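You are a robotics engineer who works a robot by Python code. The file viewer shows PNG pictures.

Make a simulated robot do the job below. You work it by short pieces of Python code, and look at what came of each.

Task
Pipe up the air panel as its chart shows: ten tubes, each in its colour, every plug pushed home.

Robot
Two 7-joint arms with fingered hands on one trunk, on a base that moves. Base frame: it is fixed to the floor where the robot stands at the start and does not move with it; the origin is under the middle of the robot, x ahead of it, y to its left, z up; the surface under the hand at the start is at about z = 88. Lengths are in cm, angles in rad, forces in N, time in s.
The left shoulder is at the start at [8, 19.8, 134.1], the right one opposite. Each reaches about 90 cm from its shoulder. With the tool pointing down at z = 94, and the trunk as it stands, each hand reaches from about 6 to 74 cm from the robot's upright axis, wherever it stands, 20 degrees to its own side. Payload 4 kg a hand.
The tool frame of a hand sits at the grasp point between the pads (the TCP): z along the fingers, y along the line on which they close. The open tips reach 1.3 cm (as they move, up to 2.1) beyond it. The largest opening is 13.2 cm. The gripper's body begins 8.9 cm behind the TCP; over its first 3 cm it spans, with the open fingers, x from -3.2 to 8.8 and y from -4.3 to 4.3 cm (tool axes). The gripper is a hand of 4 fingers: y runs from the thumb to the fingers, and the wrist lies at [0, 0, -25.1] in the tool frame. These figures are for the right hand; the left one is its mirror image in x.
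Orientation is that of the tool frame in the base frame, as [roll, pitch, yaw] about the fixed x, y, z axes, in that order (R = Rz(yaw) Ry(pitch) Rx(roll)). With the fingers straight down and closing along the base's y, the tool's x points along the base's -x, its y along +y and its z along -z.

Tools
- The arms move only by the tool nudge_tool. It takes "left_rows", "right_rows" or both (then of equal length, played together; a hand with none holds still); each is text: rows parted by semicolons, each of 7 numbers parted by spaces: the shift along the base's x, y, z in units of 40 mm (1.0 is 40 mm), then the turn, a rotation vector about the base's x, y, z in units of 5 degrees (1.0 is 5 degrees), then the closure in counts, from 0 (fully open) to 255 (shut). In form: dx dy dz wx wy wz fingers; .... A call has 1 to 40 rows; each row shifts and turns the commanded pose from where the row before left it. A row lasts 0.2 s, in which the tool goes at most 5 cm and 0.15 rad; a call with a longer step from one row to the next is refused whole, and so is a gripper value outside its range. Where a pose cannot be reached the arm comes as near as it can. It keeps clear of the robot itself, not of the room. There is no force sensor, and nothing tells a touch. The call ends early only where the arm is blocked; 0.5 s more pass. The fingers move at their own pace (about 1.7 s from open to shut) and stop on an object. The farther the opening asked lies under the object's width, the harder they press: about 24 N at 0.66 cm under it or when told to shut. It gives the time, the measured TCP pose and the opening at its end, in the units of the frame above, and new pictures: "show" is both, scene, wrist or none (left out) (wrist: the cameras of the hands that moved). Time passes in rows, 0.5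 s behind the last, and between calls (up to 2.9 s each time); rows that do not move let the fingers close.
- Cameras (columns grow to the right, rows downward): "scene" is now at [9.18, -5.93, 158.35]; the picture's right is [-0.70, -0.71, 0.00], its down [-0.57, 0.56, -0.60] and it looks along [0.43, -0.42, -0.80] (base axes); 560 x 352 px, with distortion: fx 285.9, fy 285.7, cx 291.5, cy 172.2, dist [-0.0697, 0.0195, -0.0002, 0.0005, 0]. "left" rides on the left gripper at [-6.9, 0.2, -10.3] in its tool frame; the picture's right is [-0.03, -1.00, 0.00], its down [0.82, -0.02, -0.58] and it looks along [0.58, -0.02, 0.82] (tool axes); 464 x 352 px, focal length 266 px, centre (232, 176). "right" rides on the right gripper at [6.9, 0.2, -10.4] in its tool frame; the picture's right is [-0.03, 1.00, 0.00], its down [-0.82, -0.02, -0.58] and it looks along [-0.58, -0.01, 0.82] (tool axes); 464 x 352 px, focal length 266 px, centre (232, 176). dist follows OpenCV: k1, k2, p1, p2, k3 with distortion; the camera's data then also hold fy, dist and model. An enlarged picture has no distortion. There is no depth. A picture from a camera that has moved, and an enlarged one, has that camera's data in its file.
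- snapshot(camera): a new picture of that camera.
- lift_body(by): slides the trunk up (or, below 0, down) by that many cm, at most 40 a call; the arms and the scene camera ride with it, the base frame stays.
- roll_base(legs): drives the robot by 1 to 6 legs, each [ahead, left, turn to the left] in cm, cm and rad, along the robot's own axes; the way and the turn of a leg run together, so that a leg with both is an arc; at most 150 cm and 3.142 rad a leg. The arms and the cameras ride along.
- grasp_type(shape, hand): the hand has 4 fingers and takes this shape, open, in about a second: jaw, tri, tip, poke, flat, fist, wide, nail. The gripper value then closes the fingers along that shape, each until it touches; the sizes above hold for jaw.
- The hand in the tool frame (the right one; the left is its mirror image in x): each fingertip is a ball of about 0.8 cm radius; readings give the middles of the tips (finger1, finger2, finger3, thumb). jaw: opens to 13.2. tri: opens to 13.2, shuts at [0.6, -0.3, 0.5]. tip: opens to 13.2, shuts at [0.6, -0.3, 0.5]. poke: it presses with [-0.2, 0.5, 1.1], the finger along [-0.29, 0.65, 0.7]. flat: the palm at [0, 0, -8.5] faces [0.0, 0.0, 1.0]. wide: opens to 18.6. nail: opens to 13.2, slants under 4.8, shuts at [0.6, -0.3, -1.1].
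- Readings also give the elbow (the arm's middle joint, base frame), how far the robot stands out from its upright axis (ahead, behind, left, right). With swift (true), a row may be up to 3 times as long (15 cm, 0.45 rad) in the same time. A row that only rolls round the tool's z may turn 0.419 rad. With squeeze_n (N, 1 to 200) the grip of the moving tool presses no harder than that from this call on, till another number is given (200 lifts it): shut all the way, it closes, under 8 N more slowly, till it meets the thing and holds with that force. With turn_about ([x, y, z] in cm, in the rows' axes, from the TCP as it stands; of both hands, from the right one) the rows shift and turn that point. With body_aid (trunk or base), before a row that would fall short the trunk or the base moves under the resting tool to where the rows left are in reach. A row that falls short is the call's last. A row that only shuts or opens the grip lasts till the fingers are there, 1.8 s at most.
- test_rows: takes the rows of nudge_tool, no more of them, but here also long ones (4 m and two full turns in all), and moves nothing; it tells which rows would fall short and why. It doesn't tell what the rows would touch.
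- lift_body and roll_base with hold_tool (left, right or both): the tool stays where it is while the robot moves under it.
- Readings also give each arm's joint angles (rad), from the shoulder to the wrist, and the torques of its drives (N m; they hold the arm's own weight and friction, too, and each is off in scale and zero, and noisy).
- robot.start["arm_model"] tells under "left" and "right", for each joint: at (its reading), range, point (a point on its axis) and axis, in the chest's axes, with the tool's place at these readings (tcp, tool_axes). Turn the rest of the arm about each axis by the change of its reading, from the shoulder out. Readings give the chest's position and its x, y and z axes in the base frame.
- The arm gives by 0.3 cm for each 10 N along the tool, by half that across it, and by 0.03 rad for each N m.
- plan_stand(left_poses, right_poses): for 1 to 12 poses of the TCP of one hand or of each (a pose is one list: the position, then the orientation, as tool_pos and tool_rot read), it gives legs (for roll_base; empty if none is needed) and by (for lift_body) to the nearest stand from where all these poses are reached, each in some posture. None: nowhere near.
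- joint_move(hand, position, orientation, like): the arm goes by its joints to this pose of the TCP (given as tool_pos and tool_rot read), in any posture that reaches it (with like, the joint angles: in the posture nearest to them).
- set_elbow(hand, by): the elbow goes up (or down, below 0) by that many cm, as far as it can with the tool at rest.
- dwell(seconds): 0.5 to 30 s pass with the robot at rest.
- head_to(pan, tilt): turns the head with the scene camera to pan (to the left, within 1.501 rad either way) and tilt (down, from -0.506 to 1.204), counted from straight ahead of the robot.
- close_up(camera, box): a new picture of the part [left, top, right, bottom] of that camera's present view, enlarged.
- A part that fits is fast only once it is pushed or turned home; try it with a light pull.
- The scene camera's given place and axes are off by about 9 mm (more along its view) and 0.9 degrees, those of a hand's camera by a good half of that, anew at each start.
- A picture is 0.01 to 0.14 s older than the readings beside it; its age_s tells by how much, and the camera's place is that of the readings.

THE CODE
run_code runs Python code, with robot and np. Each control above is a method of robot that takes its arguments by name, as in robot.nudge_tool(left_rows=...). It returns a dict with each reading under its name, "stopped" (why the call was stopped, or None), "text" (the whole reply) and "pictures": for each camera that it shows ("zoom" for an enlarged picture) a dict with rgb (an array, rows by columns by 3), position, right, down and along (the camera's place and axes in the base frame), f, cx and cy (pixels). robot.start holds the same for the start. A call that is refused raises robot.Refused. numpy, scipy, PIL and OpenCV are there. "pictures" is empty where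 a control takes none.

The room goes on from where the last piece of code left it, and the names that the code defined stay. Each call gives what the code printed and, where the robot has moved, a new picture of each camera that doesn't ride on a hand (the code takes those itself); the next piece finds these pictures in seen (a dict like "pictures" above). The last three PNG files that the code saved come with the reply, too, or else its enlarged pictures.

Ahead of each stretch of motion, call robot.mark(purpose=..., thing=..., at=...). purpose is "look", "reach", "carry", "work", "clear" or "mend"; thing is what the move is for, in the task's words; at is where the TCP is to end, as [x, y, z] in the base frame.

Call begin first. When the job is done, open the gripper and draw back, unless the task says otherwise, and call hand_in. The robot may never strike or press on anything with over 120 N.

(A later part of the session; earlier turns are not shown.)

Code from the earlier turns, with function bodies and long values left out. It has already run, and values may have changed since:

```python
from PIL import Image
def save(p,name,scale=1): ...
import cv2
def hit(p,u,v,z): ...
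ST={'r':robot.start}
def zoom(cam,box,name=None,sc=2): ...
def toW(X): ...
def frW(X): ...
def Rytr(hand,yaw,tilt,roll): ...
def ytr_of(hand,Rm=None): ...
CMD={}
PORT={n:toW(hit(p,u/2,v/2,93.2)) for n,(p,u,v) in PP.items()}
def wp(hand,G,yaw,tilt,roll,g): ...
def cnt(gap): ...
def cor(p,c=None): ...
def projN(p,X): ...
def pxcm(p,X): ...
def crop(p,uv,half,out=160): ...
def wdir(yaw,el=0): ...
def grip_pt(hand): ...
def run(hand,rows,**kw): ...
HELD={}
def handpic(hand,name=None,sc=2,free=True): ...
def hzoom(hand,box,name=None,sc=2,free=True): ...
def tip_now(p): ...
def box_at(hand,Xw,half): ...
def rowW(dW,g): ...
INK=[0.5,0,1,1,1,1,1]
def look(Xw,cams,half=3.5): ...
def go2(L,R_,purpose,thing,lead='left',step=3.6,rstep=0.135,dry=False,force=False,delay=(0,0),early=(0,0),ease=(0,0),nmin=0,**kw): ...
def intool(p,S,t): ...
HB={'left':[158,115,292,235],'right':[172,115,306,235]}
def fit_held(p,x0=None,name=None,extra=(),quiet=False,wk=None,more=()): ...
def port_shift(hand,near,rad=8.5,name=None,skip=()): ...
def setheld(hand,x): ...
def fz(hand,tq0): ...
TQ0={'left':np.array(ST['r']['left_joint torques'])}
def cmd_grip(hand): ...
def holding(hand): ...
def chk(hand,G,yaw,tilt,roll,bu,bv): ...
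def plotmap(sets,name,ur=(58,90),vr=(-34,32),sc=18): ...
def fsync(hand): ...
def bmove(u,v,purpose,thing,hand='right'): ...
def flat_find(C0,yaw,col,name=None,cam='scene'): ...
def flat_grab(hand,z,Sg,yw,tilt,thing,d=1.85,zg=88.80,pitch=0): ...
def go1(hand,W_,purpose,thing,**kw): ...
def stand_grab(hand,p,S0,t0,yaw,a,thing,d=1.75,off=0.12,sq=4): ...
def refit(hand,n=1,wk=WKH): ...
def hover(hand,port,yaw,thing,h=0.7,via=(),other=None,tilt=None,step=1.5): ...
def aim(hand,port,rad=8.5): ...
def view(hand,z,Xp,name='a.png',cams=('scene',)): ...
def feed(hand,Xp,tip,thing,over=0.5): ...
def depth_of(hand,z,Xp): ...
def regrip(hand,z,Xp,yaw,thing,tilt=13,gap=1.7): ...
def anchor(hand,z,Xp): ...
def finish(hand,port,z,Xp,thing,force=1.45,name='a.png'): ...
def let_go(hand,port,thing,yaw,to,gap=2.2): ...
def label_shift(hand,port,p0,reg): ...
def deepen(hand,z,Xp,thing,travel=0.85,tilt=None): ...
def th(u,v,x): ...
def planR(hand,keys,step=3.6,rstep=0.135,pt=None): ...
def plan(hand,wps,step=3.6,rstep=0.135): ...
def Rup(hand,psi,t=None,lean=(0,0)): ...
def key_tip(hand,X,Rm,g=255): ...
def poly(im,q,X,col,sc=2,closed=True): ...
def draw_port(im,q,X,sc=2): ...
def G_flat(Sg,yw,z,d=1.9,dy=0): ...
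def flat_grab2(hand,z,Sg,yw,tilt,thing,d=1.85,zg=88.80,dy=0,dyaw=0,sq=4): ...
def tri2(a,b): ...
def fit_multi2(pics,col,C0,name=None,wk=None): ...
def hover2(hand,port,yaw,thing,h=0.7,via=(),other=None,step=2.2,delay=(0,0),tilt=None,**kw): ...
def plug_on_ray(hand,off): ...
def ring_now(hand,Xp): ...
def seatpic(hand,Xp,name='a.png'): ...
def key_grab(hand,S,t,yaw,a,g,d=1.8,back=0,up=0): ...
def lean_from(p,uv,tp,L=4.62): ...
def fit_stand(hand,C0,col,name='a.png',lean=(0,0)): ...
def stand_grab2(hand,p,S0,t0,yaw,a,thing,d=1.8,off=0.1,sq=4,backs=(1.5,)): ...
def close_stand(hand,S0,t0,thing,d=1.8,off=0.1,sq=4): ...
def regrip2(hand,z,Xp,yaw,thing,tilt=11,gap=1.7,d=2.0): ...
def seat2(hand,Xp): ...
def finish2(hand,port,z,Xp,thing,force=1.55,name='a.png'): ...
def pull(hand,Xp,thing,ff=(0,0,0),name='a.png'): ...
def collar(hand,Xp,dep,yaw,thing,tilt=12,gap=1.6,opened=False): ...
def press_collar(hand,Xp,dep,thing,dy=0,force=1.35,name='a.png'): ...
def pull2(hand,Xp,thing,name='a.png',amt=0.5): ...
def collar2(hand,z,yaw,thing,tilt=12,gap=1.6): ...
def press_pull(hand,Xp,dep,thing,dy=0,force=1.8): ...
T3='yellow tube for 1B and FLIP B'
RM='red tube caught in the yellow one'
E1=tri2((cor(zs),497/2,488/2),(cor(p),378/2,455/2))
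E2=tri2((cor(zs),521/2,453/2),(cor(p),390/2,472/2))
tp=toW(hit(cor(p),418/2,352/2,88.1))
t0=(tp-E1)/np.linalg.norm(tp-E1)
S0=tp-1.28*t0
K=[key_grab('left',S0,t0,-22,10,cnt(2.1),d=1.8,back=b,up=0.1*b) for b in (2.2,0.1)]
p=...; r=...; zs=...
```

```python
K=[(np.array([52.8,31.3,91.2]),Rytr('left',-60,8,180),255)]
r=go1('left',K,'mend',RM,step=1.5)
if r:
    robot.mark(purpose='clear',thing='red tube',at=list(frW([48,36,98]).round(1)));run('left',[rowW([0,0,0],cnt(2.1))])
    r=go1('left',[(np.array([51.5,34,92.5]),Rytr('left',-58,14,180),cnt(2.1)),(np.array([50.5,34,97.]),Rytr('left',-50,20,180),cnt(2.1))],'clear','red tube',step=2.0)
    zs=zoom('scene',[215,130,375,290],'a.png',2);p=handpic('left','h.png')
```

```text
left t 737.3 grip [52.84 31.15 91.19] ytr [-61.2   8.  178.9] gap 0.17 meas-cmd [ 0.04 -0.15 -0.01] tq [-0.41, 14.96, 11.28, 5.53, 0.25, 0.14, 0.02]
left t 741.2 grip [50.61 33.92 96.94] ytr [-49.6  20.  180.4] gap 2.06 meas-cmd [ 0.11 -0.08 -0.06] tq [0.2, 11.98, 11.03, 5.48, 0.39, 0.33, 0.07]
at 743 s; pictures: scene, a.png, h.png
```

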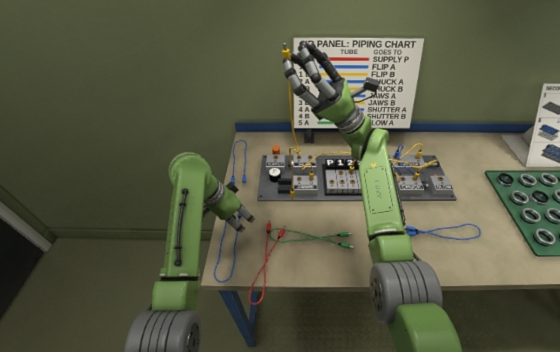

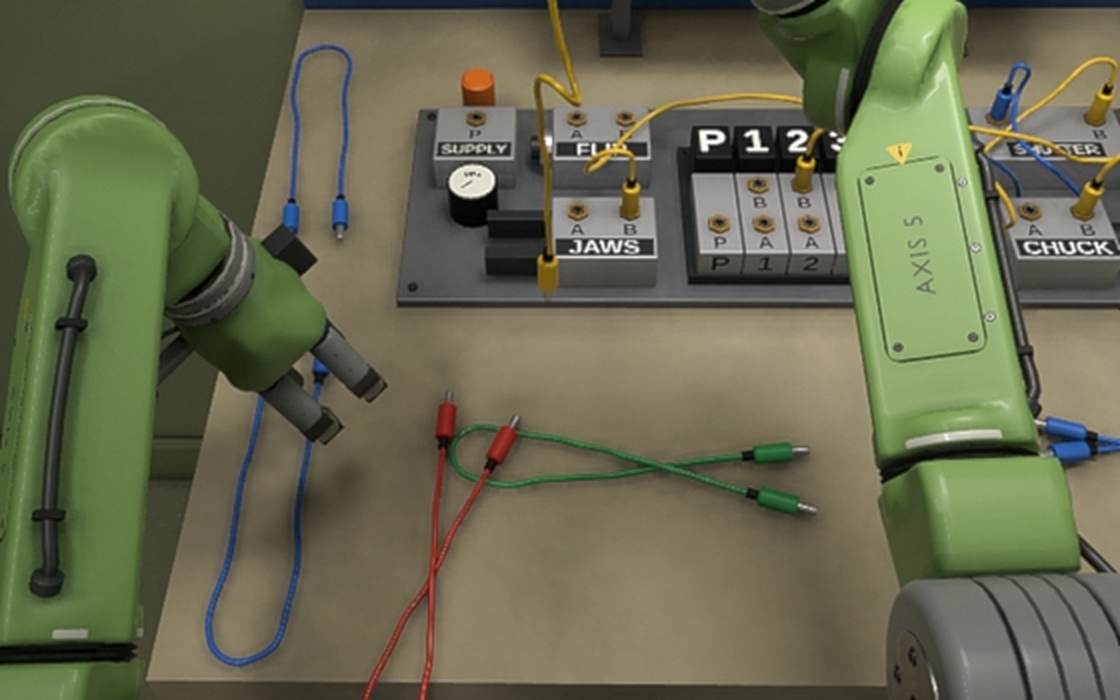

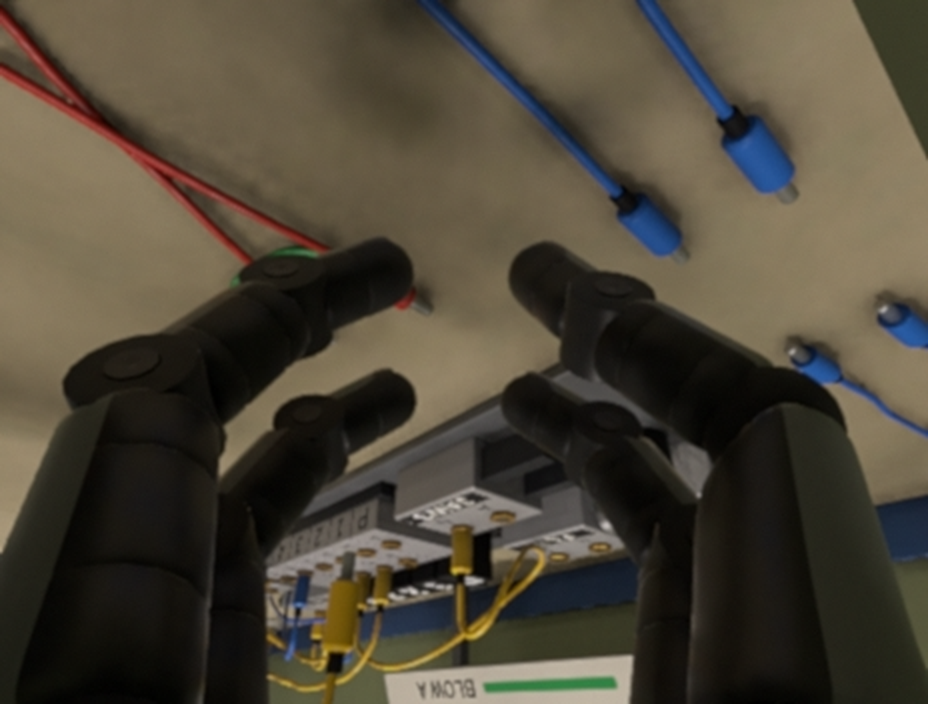

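```python
C0=tri2((cor(zs),547/2,273/2),(cor(p),341/2,617/2));tp=tri2((cor(zs),548/2,297/2),(cor(p),349/2,553/2));print(C0,tp,grip_pt('right'))
dz=88.03-(C0[2]-2.58)-0.25;gR=cmd_grip('right')+[55.8-C0[0],19.5-C0[1],dz];print(gR)
r=go2([(np.array([52.2,23,92.6]),Rytr('left',-45,18,180),cnt(2.1))],[wp('right',gR,80,140,5,255)],'reach',T3,lead='left',step=1.3)
zs=zoom('scene',[260,175,340,245],'a.png',1);p=handpic('left','h.png')
```

```text
[ 55.15  20.98 100.21] [55.2  20.92 97.6 ] [ 54.61  21.08 139.25]
[ 55.15  19.52 129.65]
TEST: right hand would fall short: row 11 (row 11: joint 3, 5 at its end (1 is at the shoulder); short by 0.9 cm and 0.017 rad; another posture of the arm reaches the last pose; with body_aid the robot looks for a place from which the rows are in reach)
left fingertips at the last pose, as now bent (base frame): [[58.5, -21.4, 91.4], [59.7, -24.6, 92.5], [63.2, -23.3, 92.5], [61.9, -20.1, 91.4]]
right fingertips at the last pose, as now bent (base frame): [[61.6, -30.6, 131.9], [63.7, -28.9, 129.5], [61.9, -27.5, 129.3], [60.6, -29.9, 131.7]]
at 743 s; pictures: scene, a.png, h.png
```

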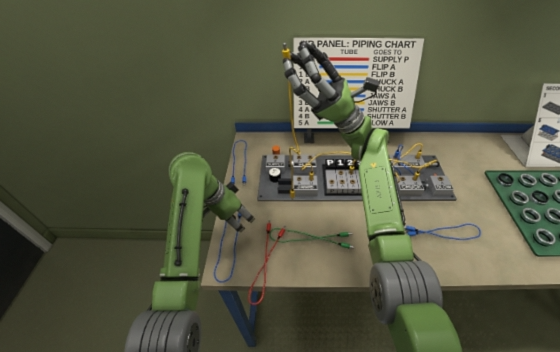

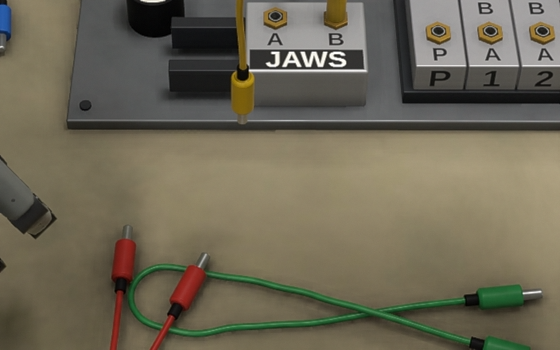

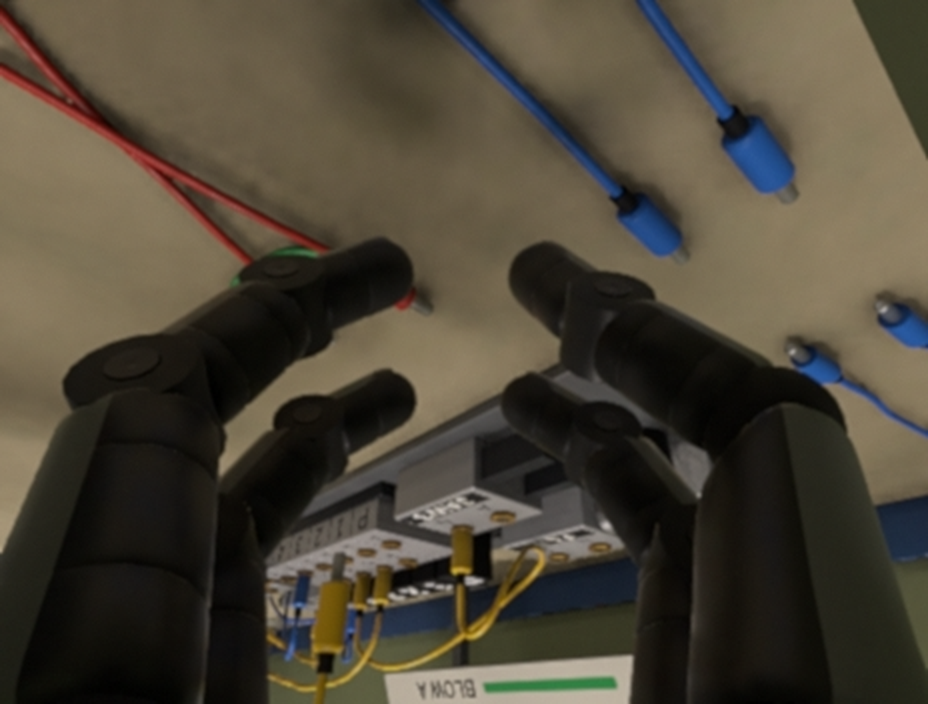

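```python
r=go2([(np.array([52.2,23,92.6]),Rytr('left',-45,18,180),cnt(2.1))],[wp('right',gR+[0,0,0.1],80,132,5,255)],'reach',T3,lead='left',step=1.3)
zs=zoom('scene',[260,175,340,245],'a.png',1);p=handpic('left','h.png')
```

```text
left t 745.7 grip [52.18 22.82 92.57] ytr [-45.4  18.  179.9] gap 2.06 meas-cmd [-0.02 -0.17 -0.03] tq [-0.05, 13.02, 11.4, 5.75, 0.49, 0.26, -0.03]
right t 745.7 grip [ 55.27  19.56 129.51] ytr [ 80.  131.9   4.8] gap 0.0 meas-cmd [ 0.13  0.04 -0.23] tq [-0.18, 18.16, 12.12, 5.98, 0.93, 0.32, 0.01]
at 746 s; pictures: scene, a.png, h.png
```

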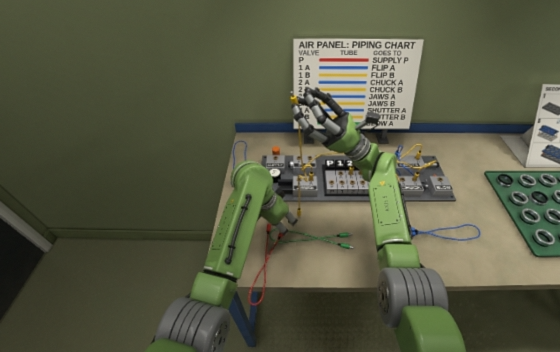

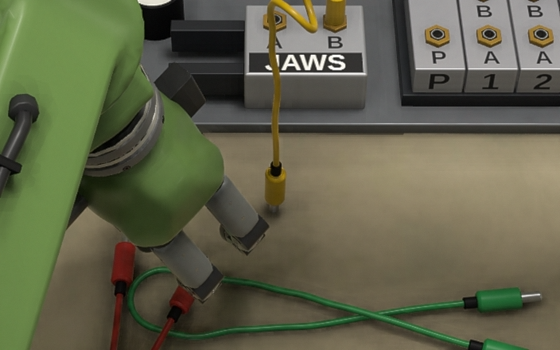

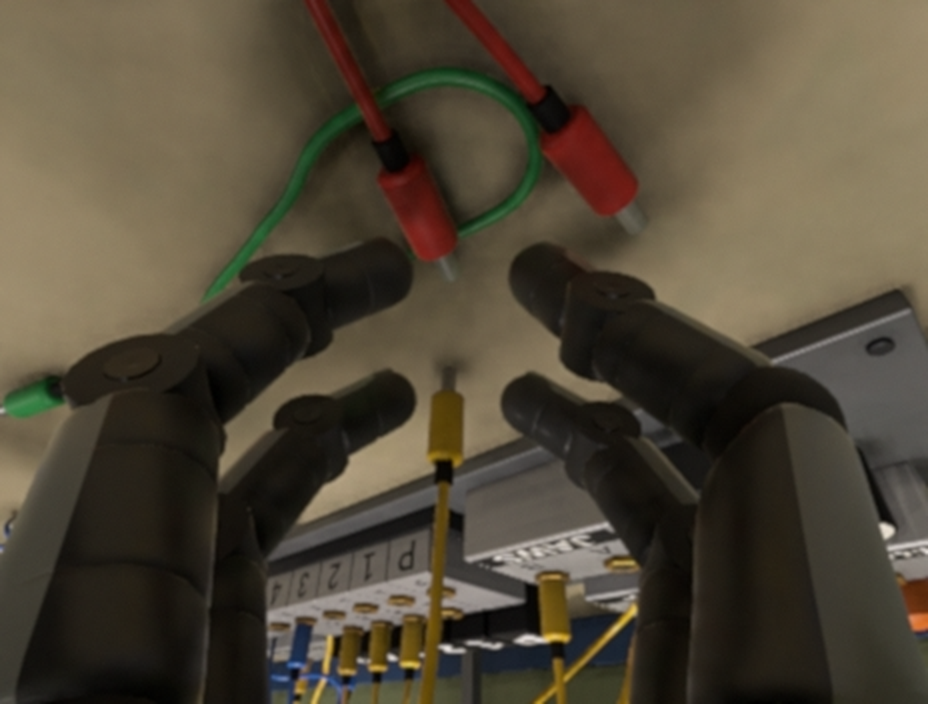

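```python
C0=tri2((cor(zs),276,187),(cor(p),446/2,428/2));z,S0,t0=fit_stand('left',C0,'y',name='b.png')
print(stand_grab2('left',z,S0,t0,-45,15,T3,d=1.85))
```

```text
shoulder [55.7  18.77 89.21] axis [-0.03  0.05 -1.  ] lean 3 q 0.82
left t 748.2 grip [55.67 18.78 91.  ] ytr [-41.6  11.7 183.5] gap 2.06 meas-cmd [-0.03  0.03 -0.05] tq [0.36, 16.87, 11.93, 5.94, 0.39, 0.11, 0.03]
in tool: d 1.81 off 0.10 y 0.02 a 14.9 b 0.3
left held: d 1.89 off 0.20 y 0.07 a 15.1 b 0.4 q 0.88
in tool: d 1.75 off 0.04 y 0.07 a 15.1 b 0.4
left held: d 1.93 off 0.16 y 0.02 a 15.6 b 0.8 q 0.86
[[1.75, 1.22, 0.52], [1.8, -1.19, 0.66]]
True
at 750 s; pictures: scene, b.png, a.png
```

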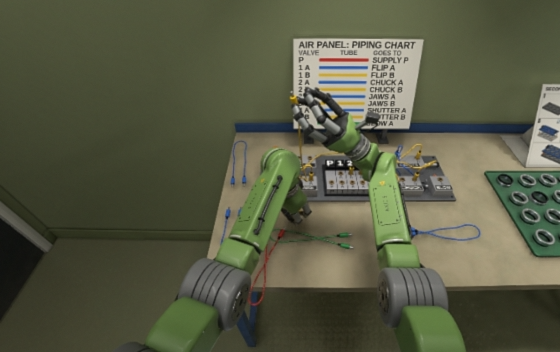

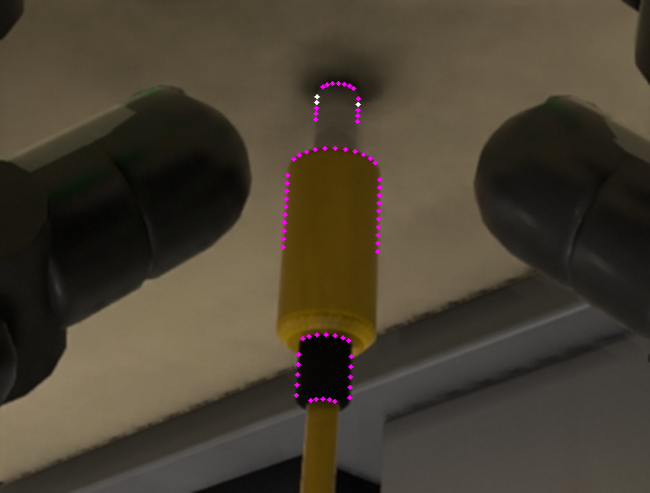

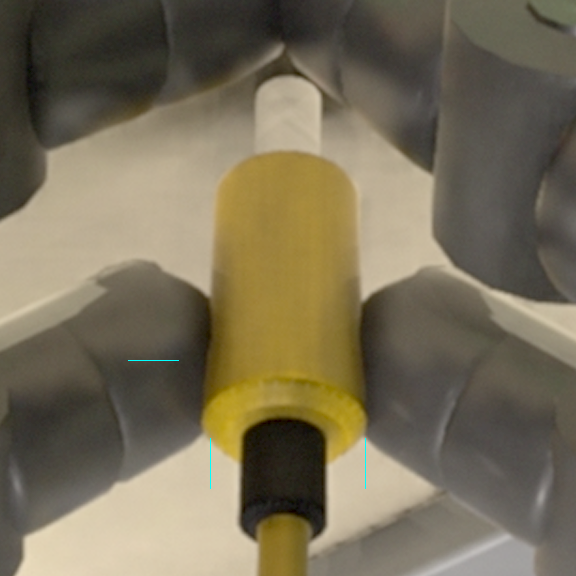

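```python
fsync('left');RmL=Rup('left',-8+180)
Lk=[(np.array([55.9,19.5,94.]),CMD['left'][1],255),(np.array([59,31,100.]),Rup('left',-25+180),255),(np.array([62.5,40,107.]),RmL,255)]
R_=[wp('right',np.array([53,18,124.]),72,100,35,255),wp('right',np.array([50.5,18,114.]),52,64,115,255),wp('right',np.array([49,20,105.]),22,33,180,255)]
r=go2(Lk,R_,'carry',T3,lead='right',step=3.0,rstep=0.125,delay=(0,4),early=(10,0))
if r:
    print(ST['r']['left_fingertips'][1:3],ST['r']['right_fingertips'][1:3]);zl=refit('left');zr=refit('right');zs=zoom('scene',[190,130,370,250],'a.png',2);handpic('right','h.png');handpic('left','b.png')
```

```text
left t 757.8 grip [ 62.56  40.22 107.17] ytr [ -6.5  15.6 181.4] gap 0.15 meas-cmd [0.06 0.22 0.17] tq [0.07, 17.17, 11.9, 4.85, 0.33, 0.16, -0.01]
right t 757.8 grip [ 49.26  20.22 104.72] ytr [ 21.7  33.  180.1] gap 0.0 meas-cmd [ 0.25  0.23 -0.28] tq [0.2, 11.92, 11.19, 5.9, 0.01, 0.51, -0.06]
[[1.75, 1.22, 0.52], [1.81, -1.08, 0.57]] [[-1.89, 1.12, 0.47], [-1.83, -1.16, 0.52]]
left held: d 1.87 off -0.04 y 0.07 a 17.4 b -2.7 q 0.89
right held: d 1.71 off 0.45 y -0.06 a 37.8 b 0.6 q 0.85
at 758 s; pictures: scene, a.png, h.png, b.png
```

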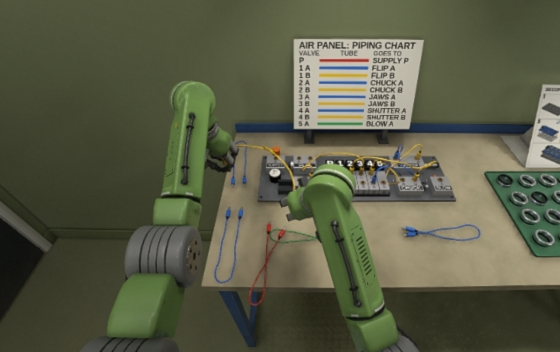

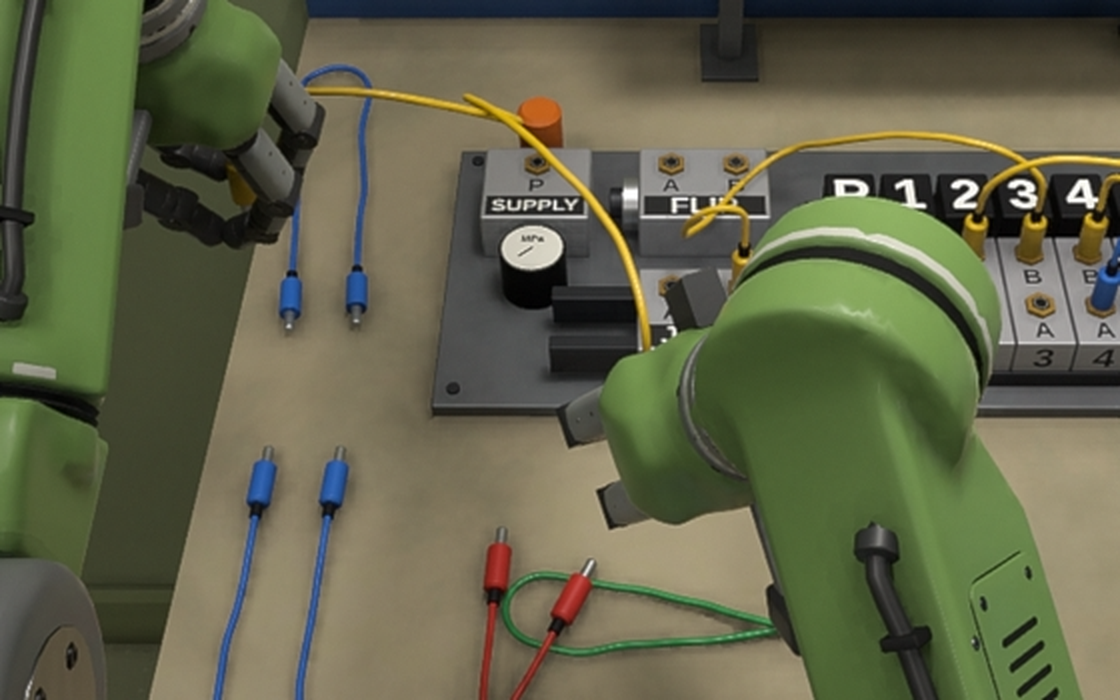

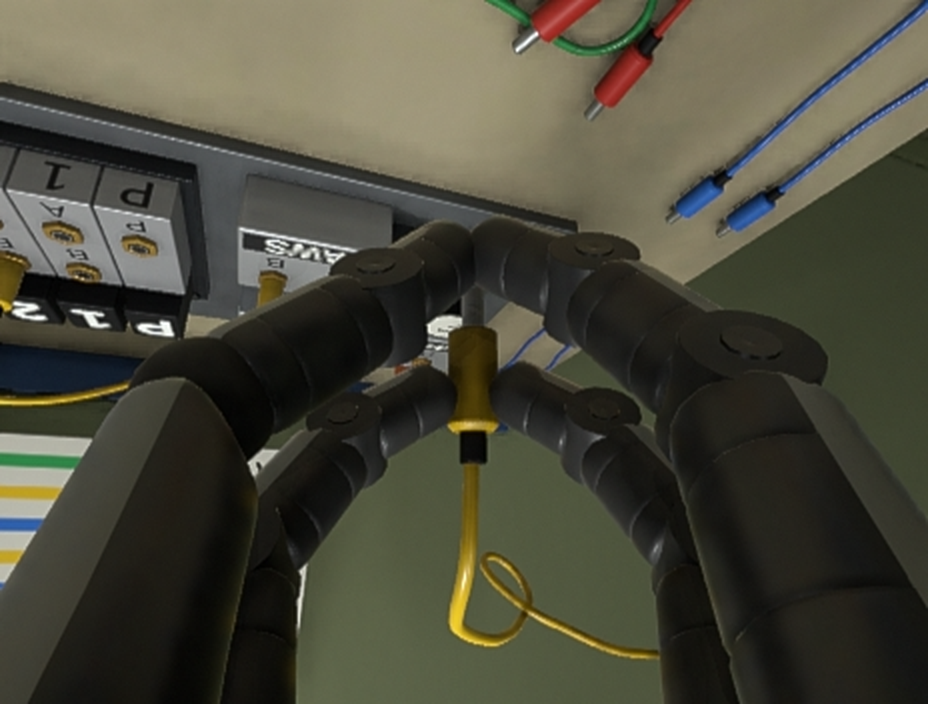

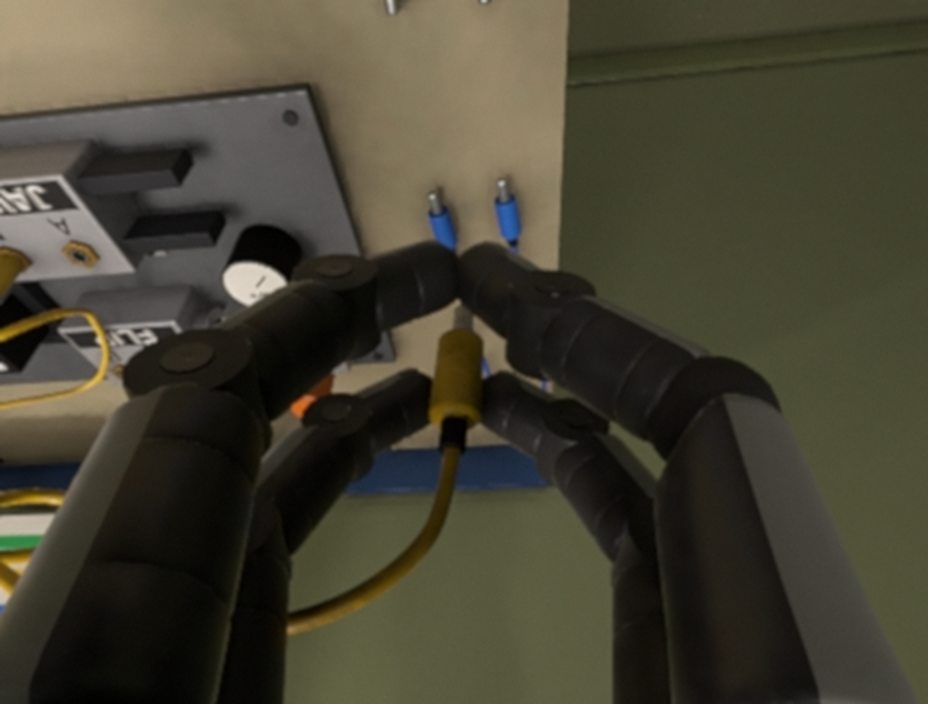

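```python
bmove(4.5,2,'carry',T3,'right');zr=refit('right');print(cmd_grip('right'),cmd_grip('left'))
r=hover2('right','1B',-28,T3,via=[(65.5,5.5,100.5)],tilt=HELD['right']['x'][3]*30-3,h=0.8,other=[(np.array([75,22,105.]),CMD['left'][1],255)])
if r: Xp,tip,t,ok=aim('right','1B');z=refit('right');view('right',z,Xp,cams=('scene','left'));handpic('right','h.png')
```

```text
base [  4.61   1.89 136.08] [8.81, -23.67, -0.427]
right held: d 1.71 off 0.42 y -0.06 a 36.7 b 0.5 q 0.75
[ 61.76   0.52 104.65] [ 75.01  20.68 107.19]
left t 764.7 grip [ 74.89  21.94 104.99] ytr [ -6.5  15.6 181.4] gap 0.15 meas-cmd [-0.11 -0.06 -0.01] tq [0.61, 17.83, 12.42, 5.33, 0.28, 0.21, -0.06]
right t 764.7 grip [69.45  4.81 97.15] ytr [-29.2  33.5 181.2] gap 0.0 meas-cmd [-0.16  0.11  0.22] tq [0.55, 18.37, 12.51, 6.21, -0.55, 0.02, 0.02]
right held: d 1.71 off 0.50 y -0.06 a 40.4 b 0.3 q 0.73
[('P', array([0.  , 0.16])), ('1A', array([-0.  ,  0.16])), ('2A', array([-0.01,  0.14])), ('3A', array([-0.02,  0.14]))]
tip-port [-0.26  0.08  0.89] axis [-0.11  0.05 -0.99] ports seen
right held: d 1.71 off 0.50 y -0.06 a 40.4 b 0.3 q 0.74
at 765 s; pictures: scene, a.png, h.png
```

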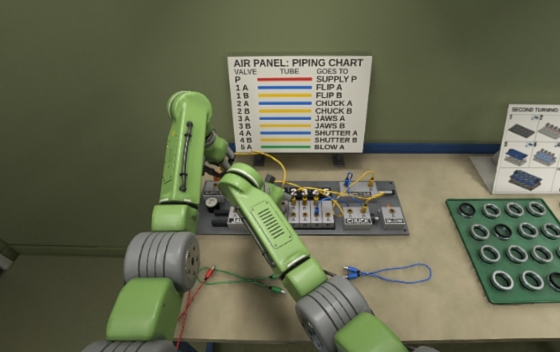

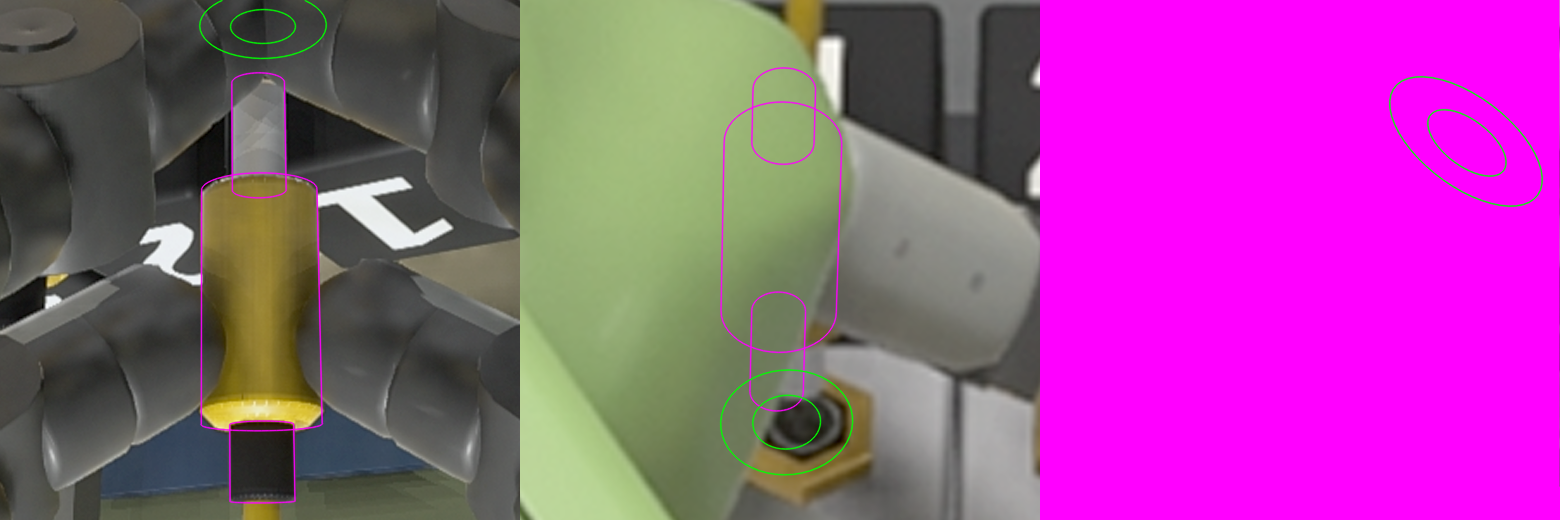

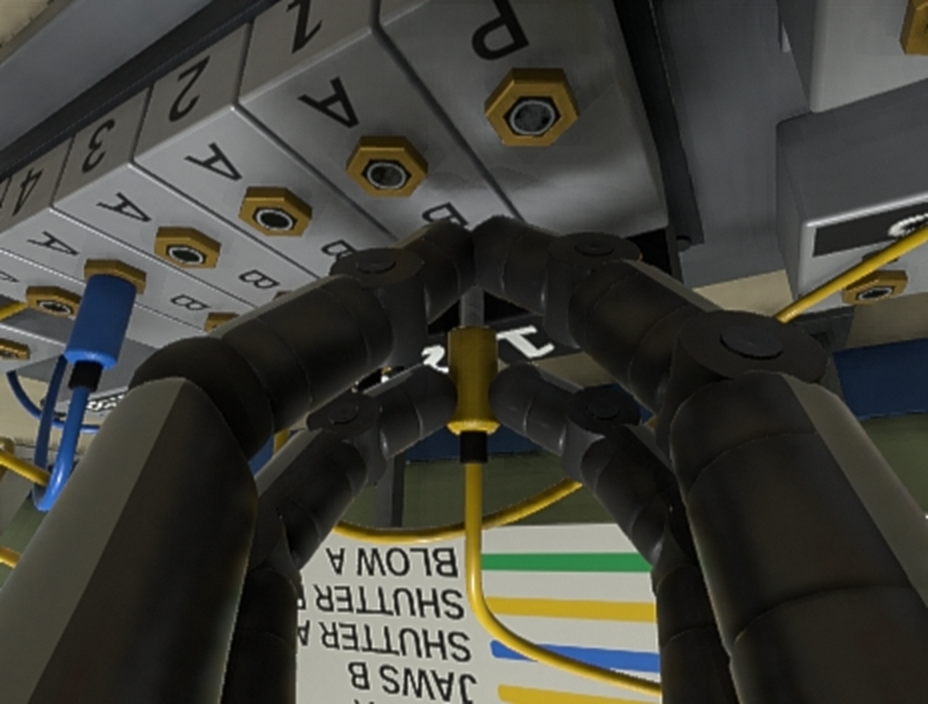

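```python
plug_on_ray('right',0.47);tip,t=tip_now(z);z=feed('right',Xp,tip,T3,over=0.42);print('depth',depth_of('right',z,Xp),ST['r']['right_fingertips'][1:3],z['P']-CMD['right'][0]);view('right',z,Xp,cams=('scene',))
```

```text
right held: d 1.63 off 0.48 y -0.06 a 38.2 b 0.2 q 0.70
t 765.9 F [0.1 0.2 4.8] tip-port [ 0.2  -0.05 -0.11] axis [-0.07  0.03 -1.  ]
depth -0.010509440100705092 [[-1.89, 1.12, 0.47], [-1.83, -1.16, 0.52]] [0.02 0.22 0.35]
at 766 s; pictures: scene, a.png
```

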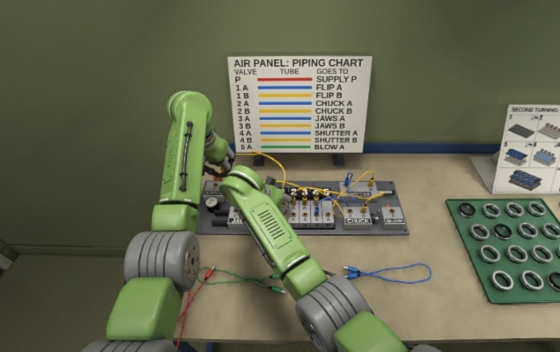

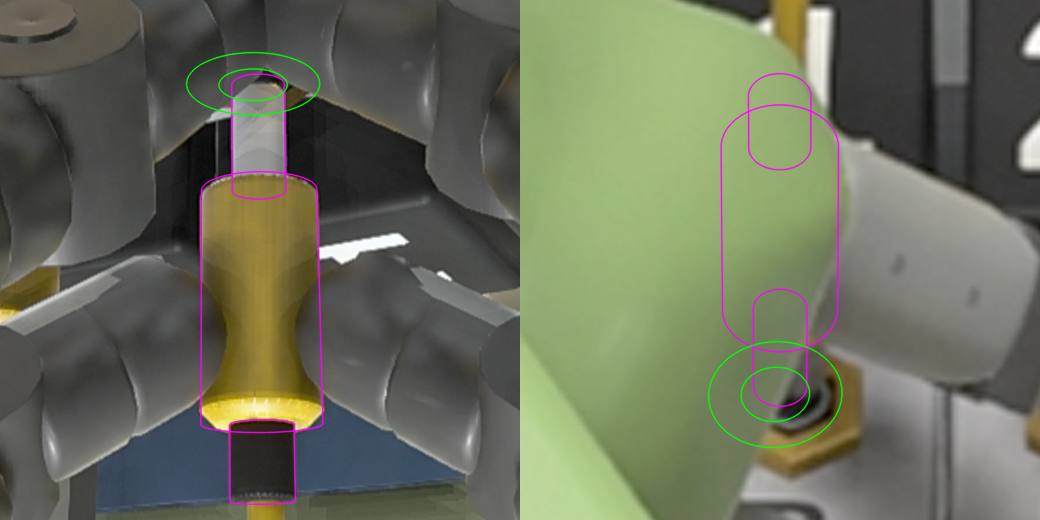

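```python
sh,p=port_shift('right','1B');tip,t=tip_now(p);Xp=PORT['1B']+sh;print(tip-Xp,grip_pt('right'))
zt=hzoom('right',box_at('right',Xp,1.3));q=cor(zt);im=cv2.resize(np.clip(255*(np.asarray(zt['rgb'])/255.)**0.6,0,255).astype(np.uint8),None,fx=2,fy=2,interpolation=cv2.INTER_CUBIC);draw_port(im,q,Xp);Image.fromarray(im).save('a.png')
zz=look(Xp+[0,0,0.4],['scene'],1.3)[0];save(zz,'b.png',1.5)
```

```text
[('P', array([-0.02,  0.14])), ('1A', array([-0.02,  0.21])), ('2A', array([-0.03,  0.23])), ('3A', array([-0.04,  0.27]))]
[ 0.22 -0.1  -0.11] [69.87  4.79 95.94]
at 766 s; pictures: a.png, b.png
```

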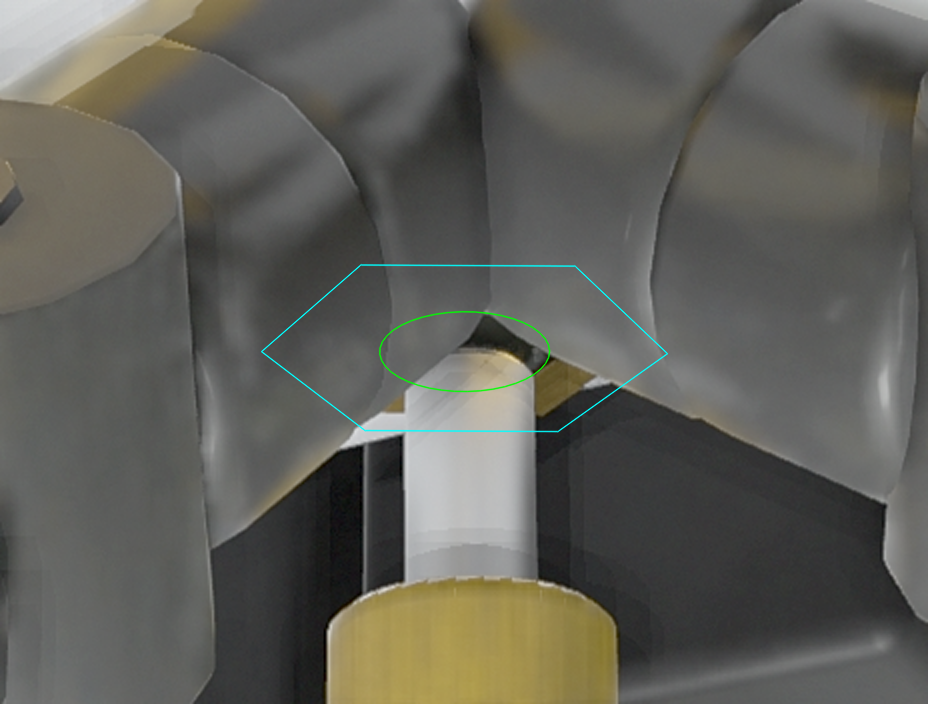

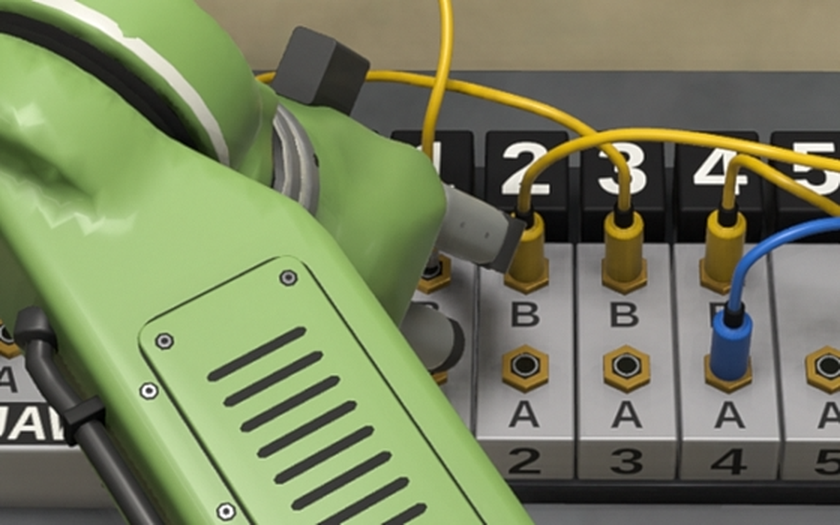

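```python
robot.mark(purpose='work',thing=T3,at=list(CMD['right'][0].round(1)))
run('right',[rowW([0,0,0.6],255),rowW(-0.3*wdir(-28)+[0,0,0.0],255)]);print(fz('right',TQ0['right']).round(1),grip_pt('right'))
z=refit('right');sh,p=port_shift('right','1B');Xp=PORT['1B']+sh;plug_on_ray('right',0.68);tip,t=tip_now(p);print(tip-Xp,t)
zt=hzoom('right',box_at('right',Xp,1.3));q=cor(zt);im=cv2.resize(np.clip(255*(np.asarray(zt['rgb'])/255.)**0.6,0,255).astype(np.uint8),None,fx=2,fy=2,interpolation=cv2.INTER_CUBIC);draw_port(im,q,Xp);Image.fromarray(im).save('a.png')
c=projN(cor(zz),frW(Xp))[0];zz=zoom('scene',[284,190,300,206],'b.png',1)
```

```text
[ 0.7 -0.7 -0.3] [69.61  4.81 96.36]
right held: d 1.68 off 0.45 y -0.06 a 38.9 b -0.0 q 0.74
[('P', array([0.03, 0.05])), ('1A', array([0.03, 0.08])), ('2A', array([0.03, 0.09])), ('3A', array([0.01, 0.12]))]
[ 0.04 -0.06  0.04] [-0.09  0.03 -1.  ]
at 767 s; pictures: scene, a.png, b.png
```

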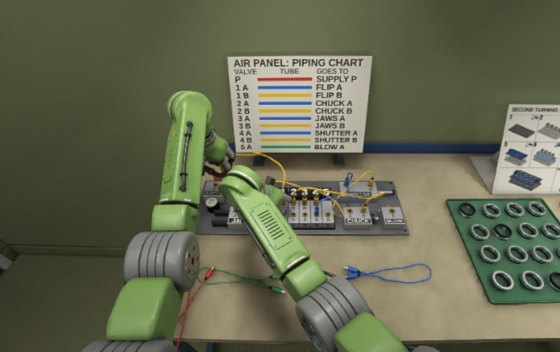

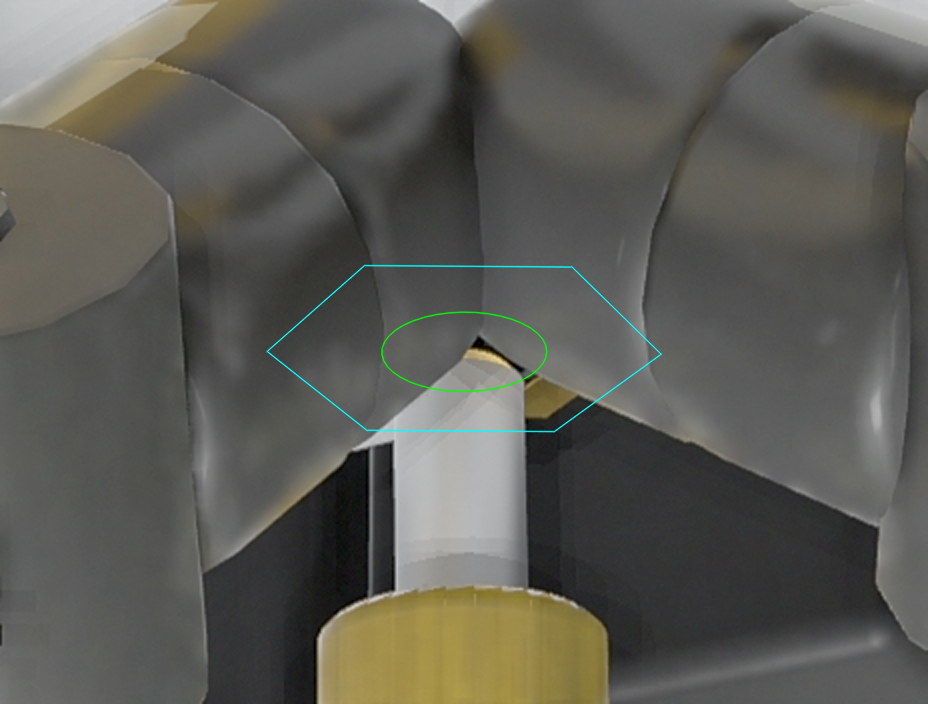

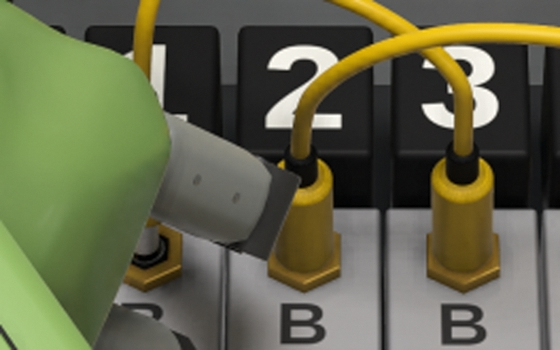

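```python
robot.mark(purpose='work',thing=T3,at=list((CMD['right'][0]-[0,0,0.6]).round(1)))
run('right',[rowW(-0.13*wdir(-28),255),rowW([0,0,-0.33],255),rowW([0,0,-0.33],255)]);print(fz('right',TQ0['right']).round(1),grip_pt('right'))
z=refit('right',wk=INK);sh,p=port_shift('right','1B');Xp=PORT['1B']+sh;print('depth',depth_of('right',z,Xp),tip_now(z)[1]);view('right',z,Xp,cams=());zz=zoom('scene',[284,190,300,206],'b.png',1)
```

```text
[ 1.2 -0.8  4.3] [69.46  4.98 95.94]
right held: d 1.59 off 0.50 y -0.06 a 41.2 b -0.8 q 0.74
[('P', array([-0.11,  0.12])), ('1A', array([-0.11,  0.17])), ('2A', array([-0.1 ,  0.19])), ('3A', array([-0.1 ,  0.23]))]
depth 0.16051998845784965 [-0.13  0.04 -0.99]
at 768 s; pictures: scene, a.png, b.png
```

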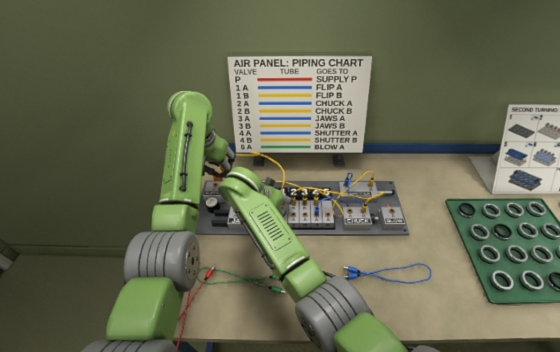

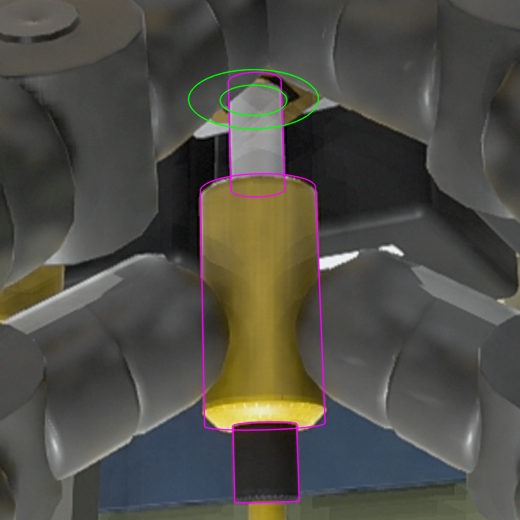

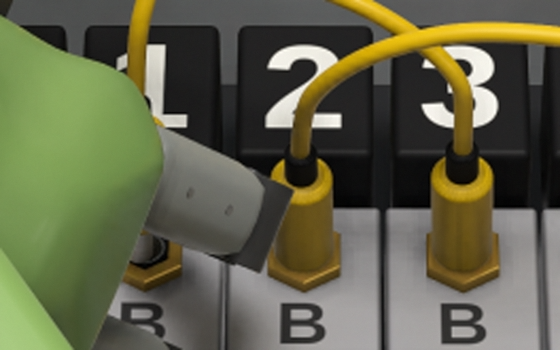

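```python
robot.mark(purpose='work',thing=T3,at=list(CMD['right'][0].round(1)))
run('right',[rowW([0,0,0.55],255),rowW(0.25*wdir(-28),255)]);print(fz('right',TQ0['right']).round(1),grip_pt('right'))
z=refit('right');sh,p=port_shift('right','1B');Xp=PORT['1B']+sh;plug_on_ray('right',0.55);tip,t=tip_now(p);print(tip-Xp,t)
def both(hand,Xp,name='a.png'):
    zt=hzoom(hand,box_at(hand,Xp,1.3));q=cor(zt);im=cv2.resize(np.clip(255*(np.asarray(zt['rgb'])/255.)**0.6,0,255).astype(np.uint8),None,fx=2,fy=2,interpolation=cv2.INTER_CUBIC);draw_port(im,q,Xp)
    zz=look(Xp,['scene'],1.3)[0];c=projN(cor(zz),frW(Xp))[0];cr,_=crop(zz,c,1.4*pxcm(cor(zz),frW(Xp)),560);Image.fromarray(np.hstack([im[72:632,184:744],np.clip(255*(cr/255.)**0.7,0,255).astype(np.uint8)])).save(name)
both('right',Xp)
```

```text
[ 1.2 -0.1 -0.6] [69.71  4.75 96.27]
right held: d 1.59 off 0.34 y -0.06 a 37.2 b -0.4 q 0.72
[('P', array([0.06, 0.17])), ('1A', array([0.06, 0.18])), ('2A', array([0.06, 0.17])), ('3A', array([0.05, 0.17]))]
[ 0.09 -0.07  0.05] [-0.06  0.01 -1.  ]
at 768 s; pictures: scene, a.png
```

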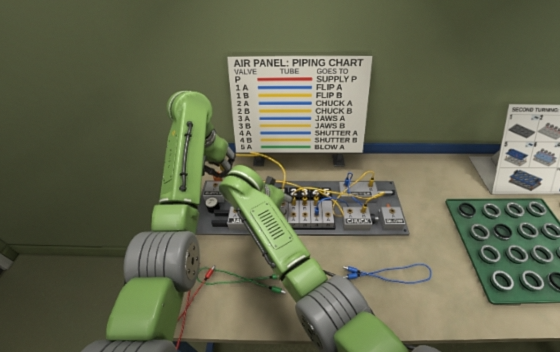

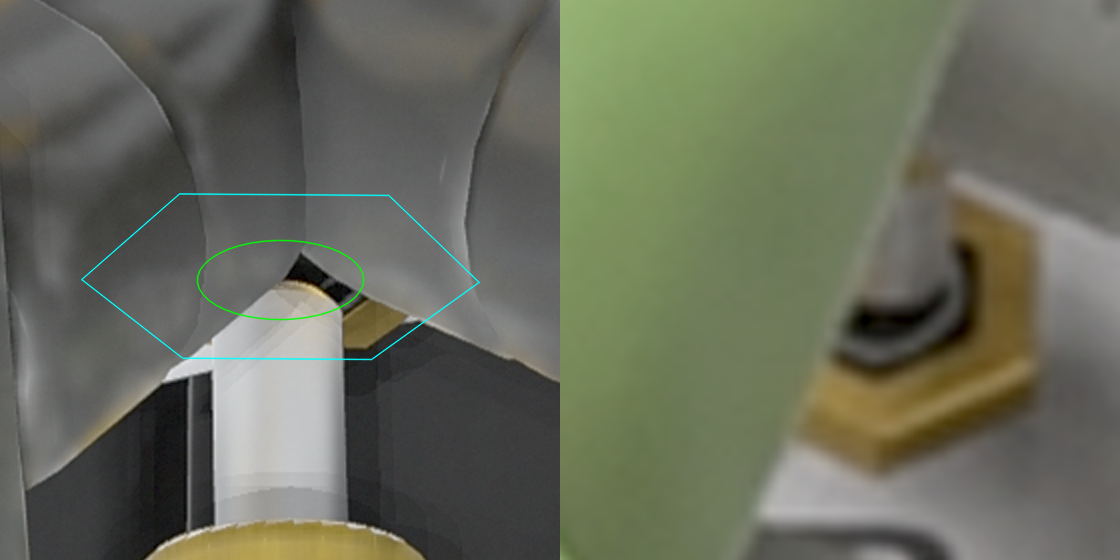

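```python
robot.mark(purpose='work',thing=T3,at=list((CMD['right'][0]-[0,0,0.6]).round(1)))
run('right',[rowW(-0.09*wdir(-28)+[0,0,-0.1],255),rowW([0,0,-0.3],255),rowW([0,0,-0.3],255)]);print(fz('right',TQ0['right']).round(1),grip_pt('right'),ST['r']['right_fingertips'][1:3])
z=refit('right',wk=INK);sh,p=port_shift('right','1B');Xp=PORT['1B']+sh;print('depth',depth_of('right',z,Xp),tip_now(z)[1]);both('right',Xp)
```

```text
[1.1 0.1 4.4] [69.71  4.87 95.82] [[-1.89, 1.12, 0.47], [-1.83, -1.16, 0.52]]
right held: d 1.59 off 0.57 y -0.06 a 41.7 b -1.6 q 0.71
[('P', array([ 0., -0.])), ('1A', array([-0.  ,  0.02])), ('2A', array([-0.  ,  0.01])), ('3A', array([-0.01,  0.01]))]
depth 0.27433311693441453 [-0.14  0.03 -0.99]
at 769 s; pictures: scene, a.png
```

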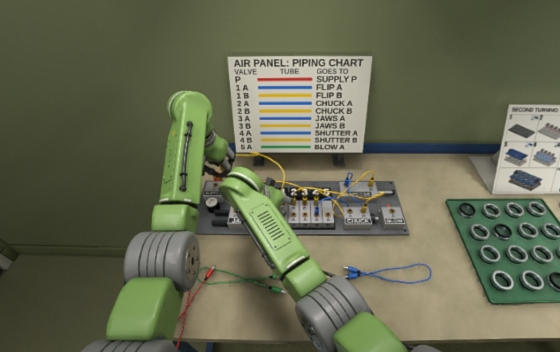

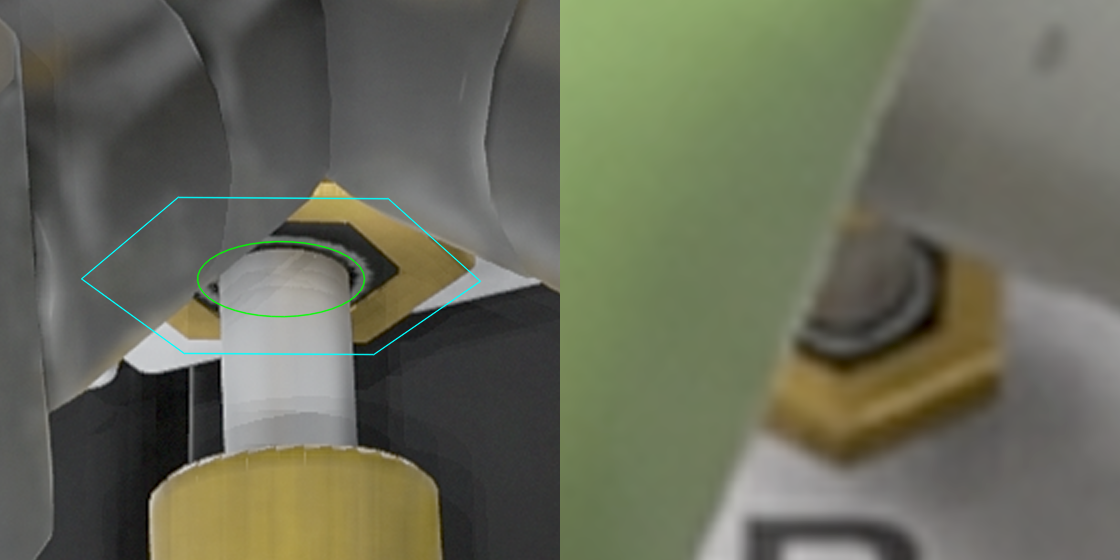

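```python
g0=cmd_grip('right');y=ytr_of('right',CMD['right'][1]);print(y,z['P']-CMD['right'][0])
K=[(g0-0.3*wdir(-20)+[0,0,-0.05],Rytr('right',-28,29,180),255),(g0-0.36*wdir(-20)+[0,0,-0.42],Rytr('right',-28,27,180),255)]
r=go1('right',K,'work',T3,step=0.25,rstep=0.06);print(fz('right',TQ0['right']).round(1),ST['r']['right_fingertips'][1:3])
x=HELD['right']['x'].copy();x[3]=29/30;setheld('right',x);z=refit('right',wk=INK);zt,(X2,uv,sc)=ring_now('right',Xp);print(X2-Xp,sc,'depth',depth_of('right',z,X2),tip_now(z)[1]);view('right',z,X2)
```

```text
[-29.11  33.66 180.92] [-0.    0.13  0.39]
right t 769.9 grip [69.24  4.83 95.56] ytr [-28.3  27.6 179.9] gap 0.0 meas-cmd [-0.06 -0.01  0.56] tq [-0.75, 13.99, 9.02, 3.43, 0.74, 0.22, -0.11]
[ 1.9 -1.8  6.9] [[-1.77, 0.99, 0.53], [-1.83, -1.16, 0.52]]
right held: d 1.48 off 0.55 y -0.05 a 27.4 b 0.4 q 0.64
[ 0.03 -0.    0.  ] 1.1246602535247803 depth 0.43188262770786423 [ 0.01  0.01 -1.  ]
at 770 s; pictures: scene, a.png
```

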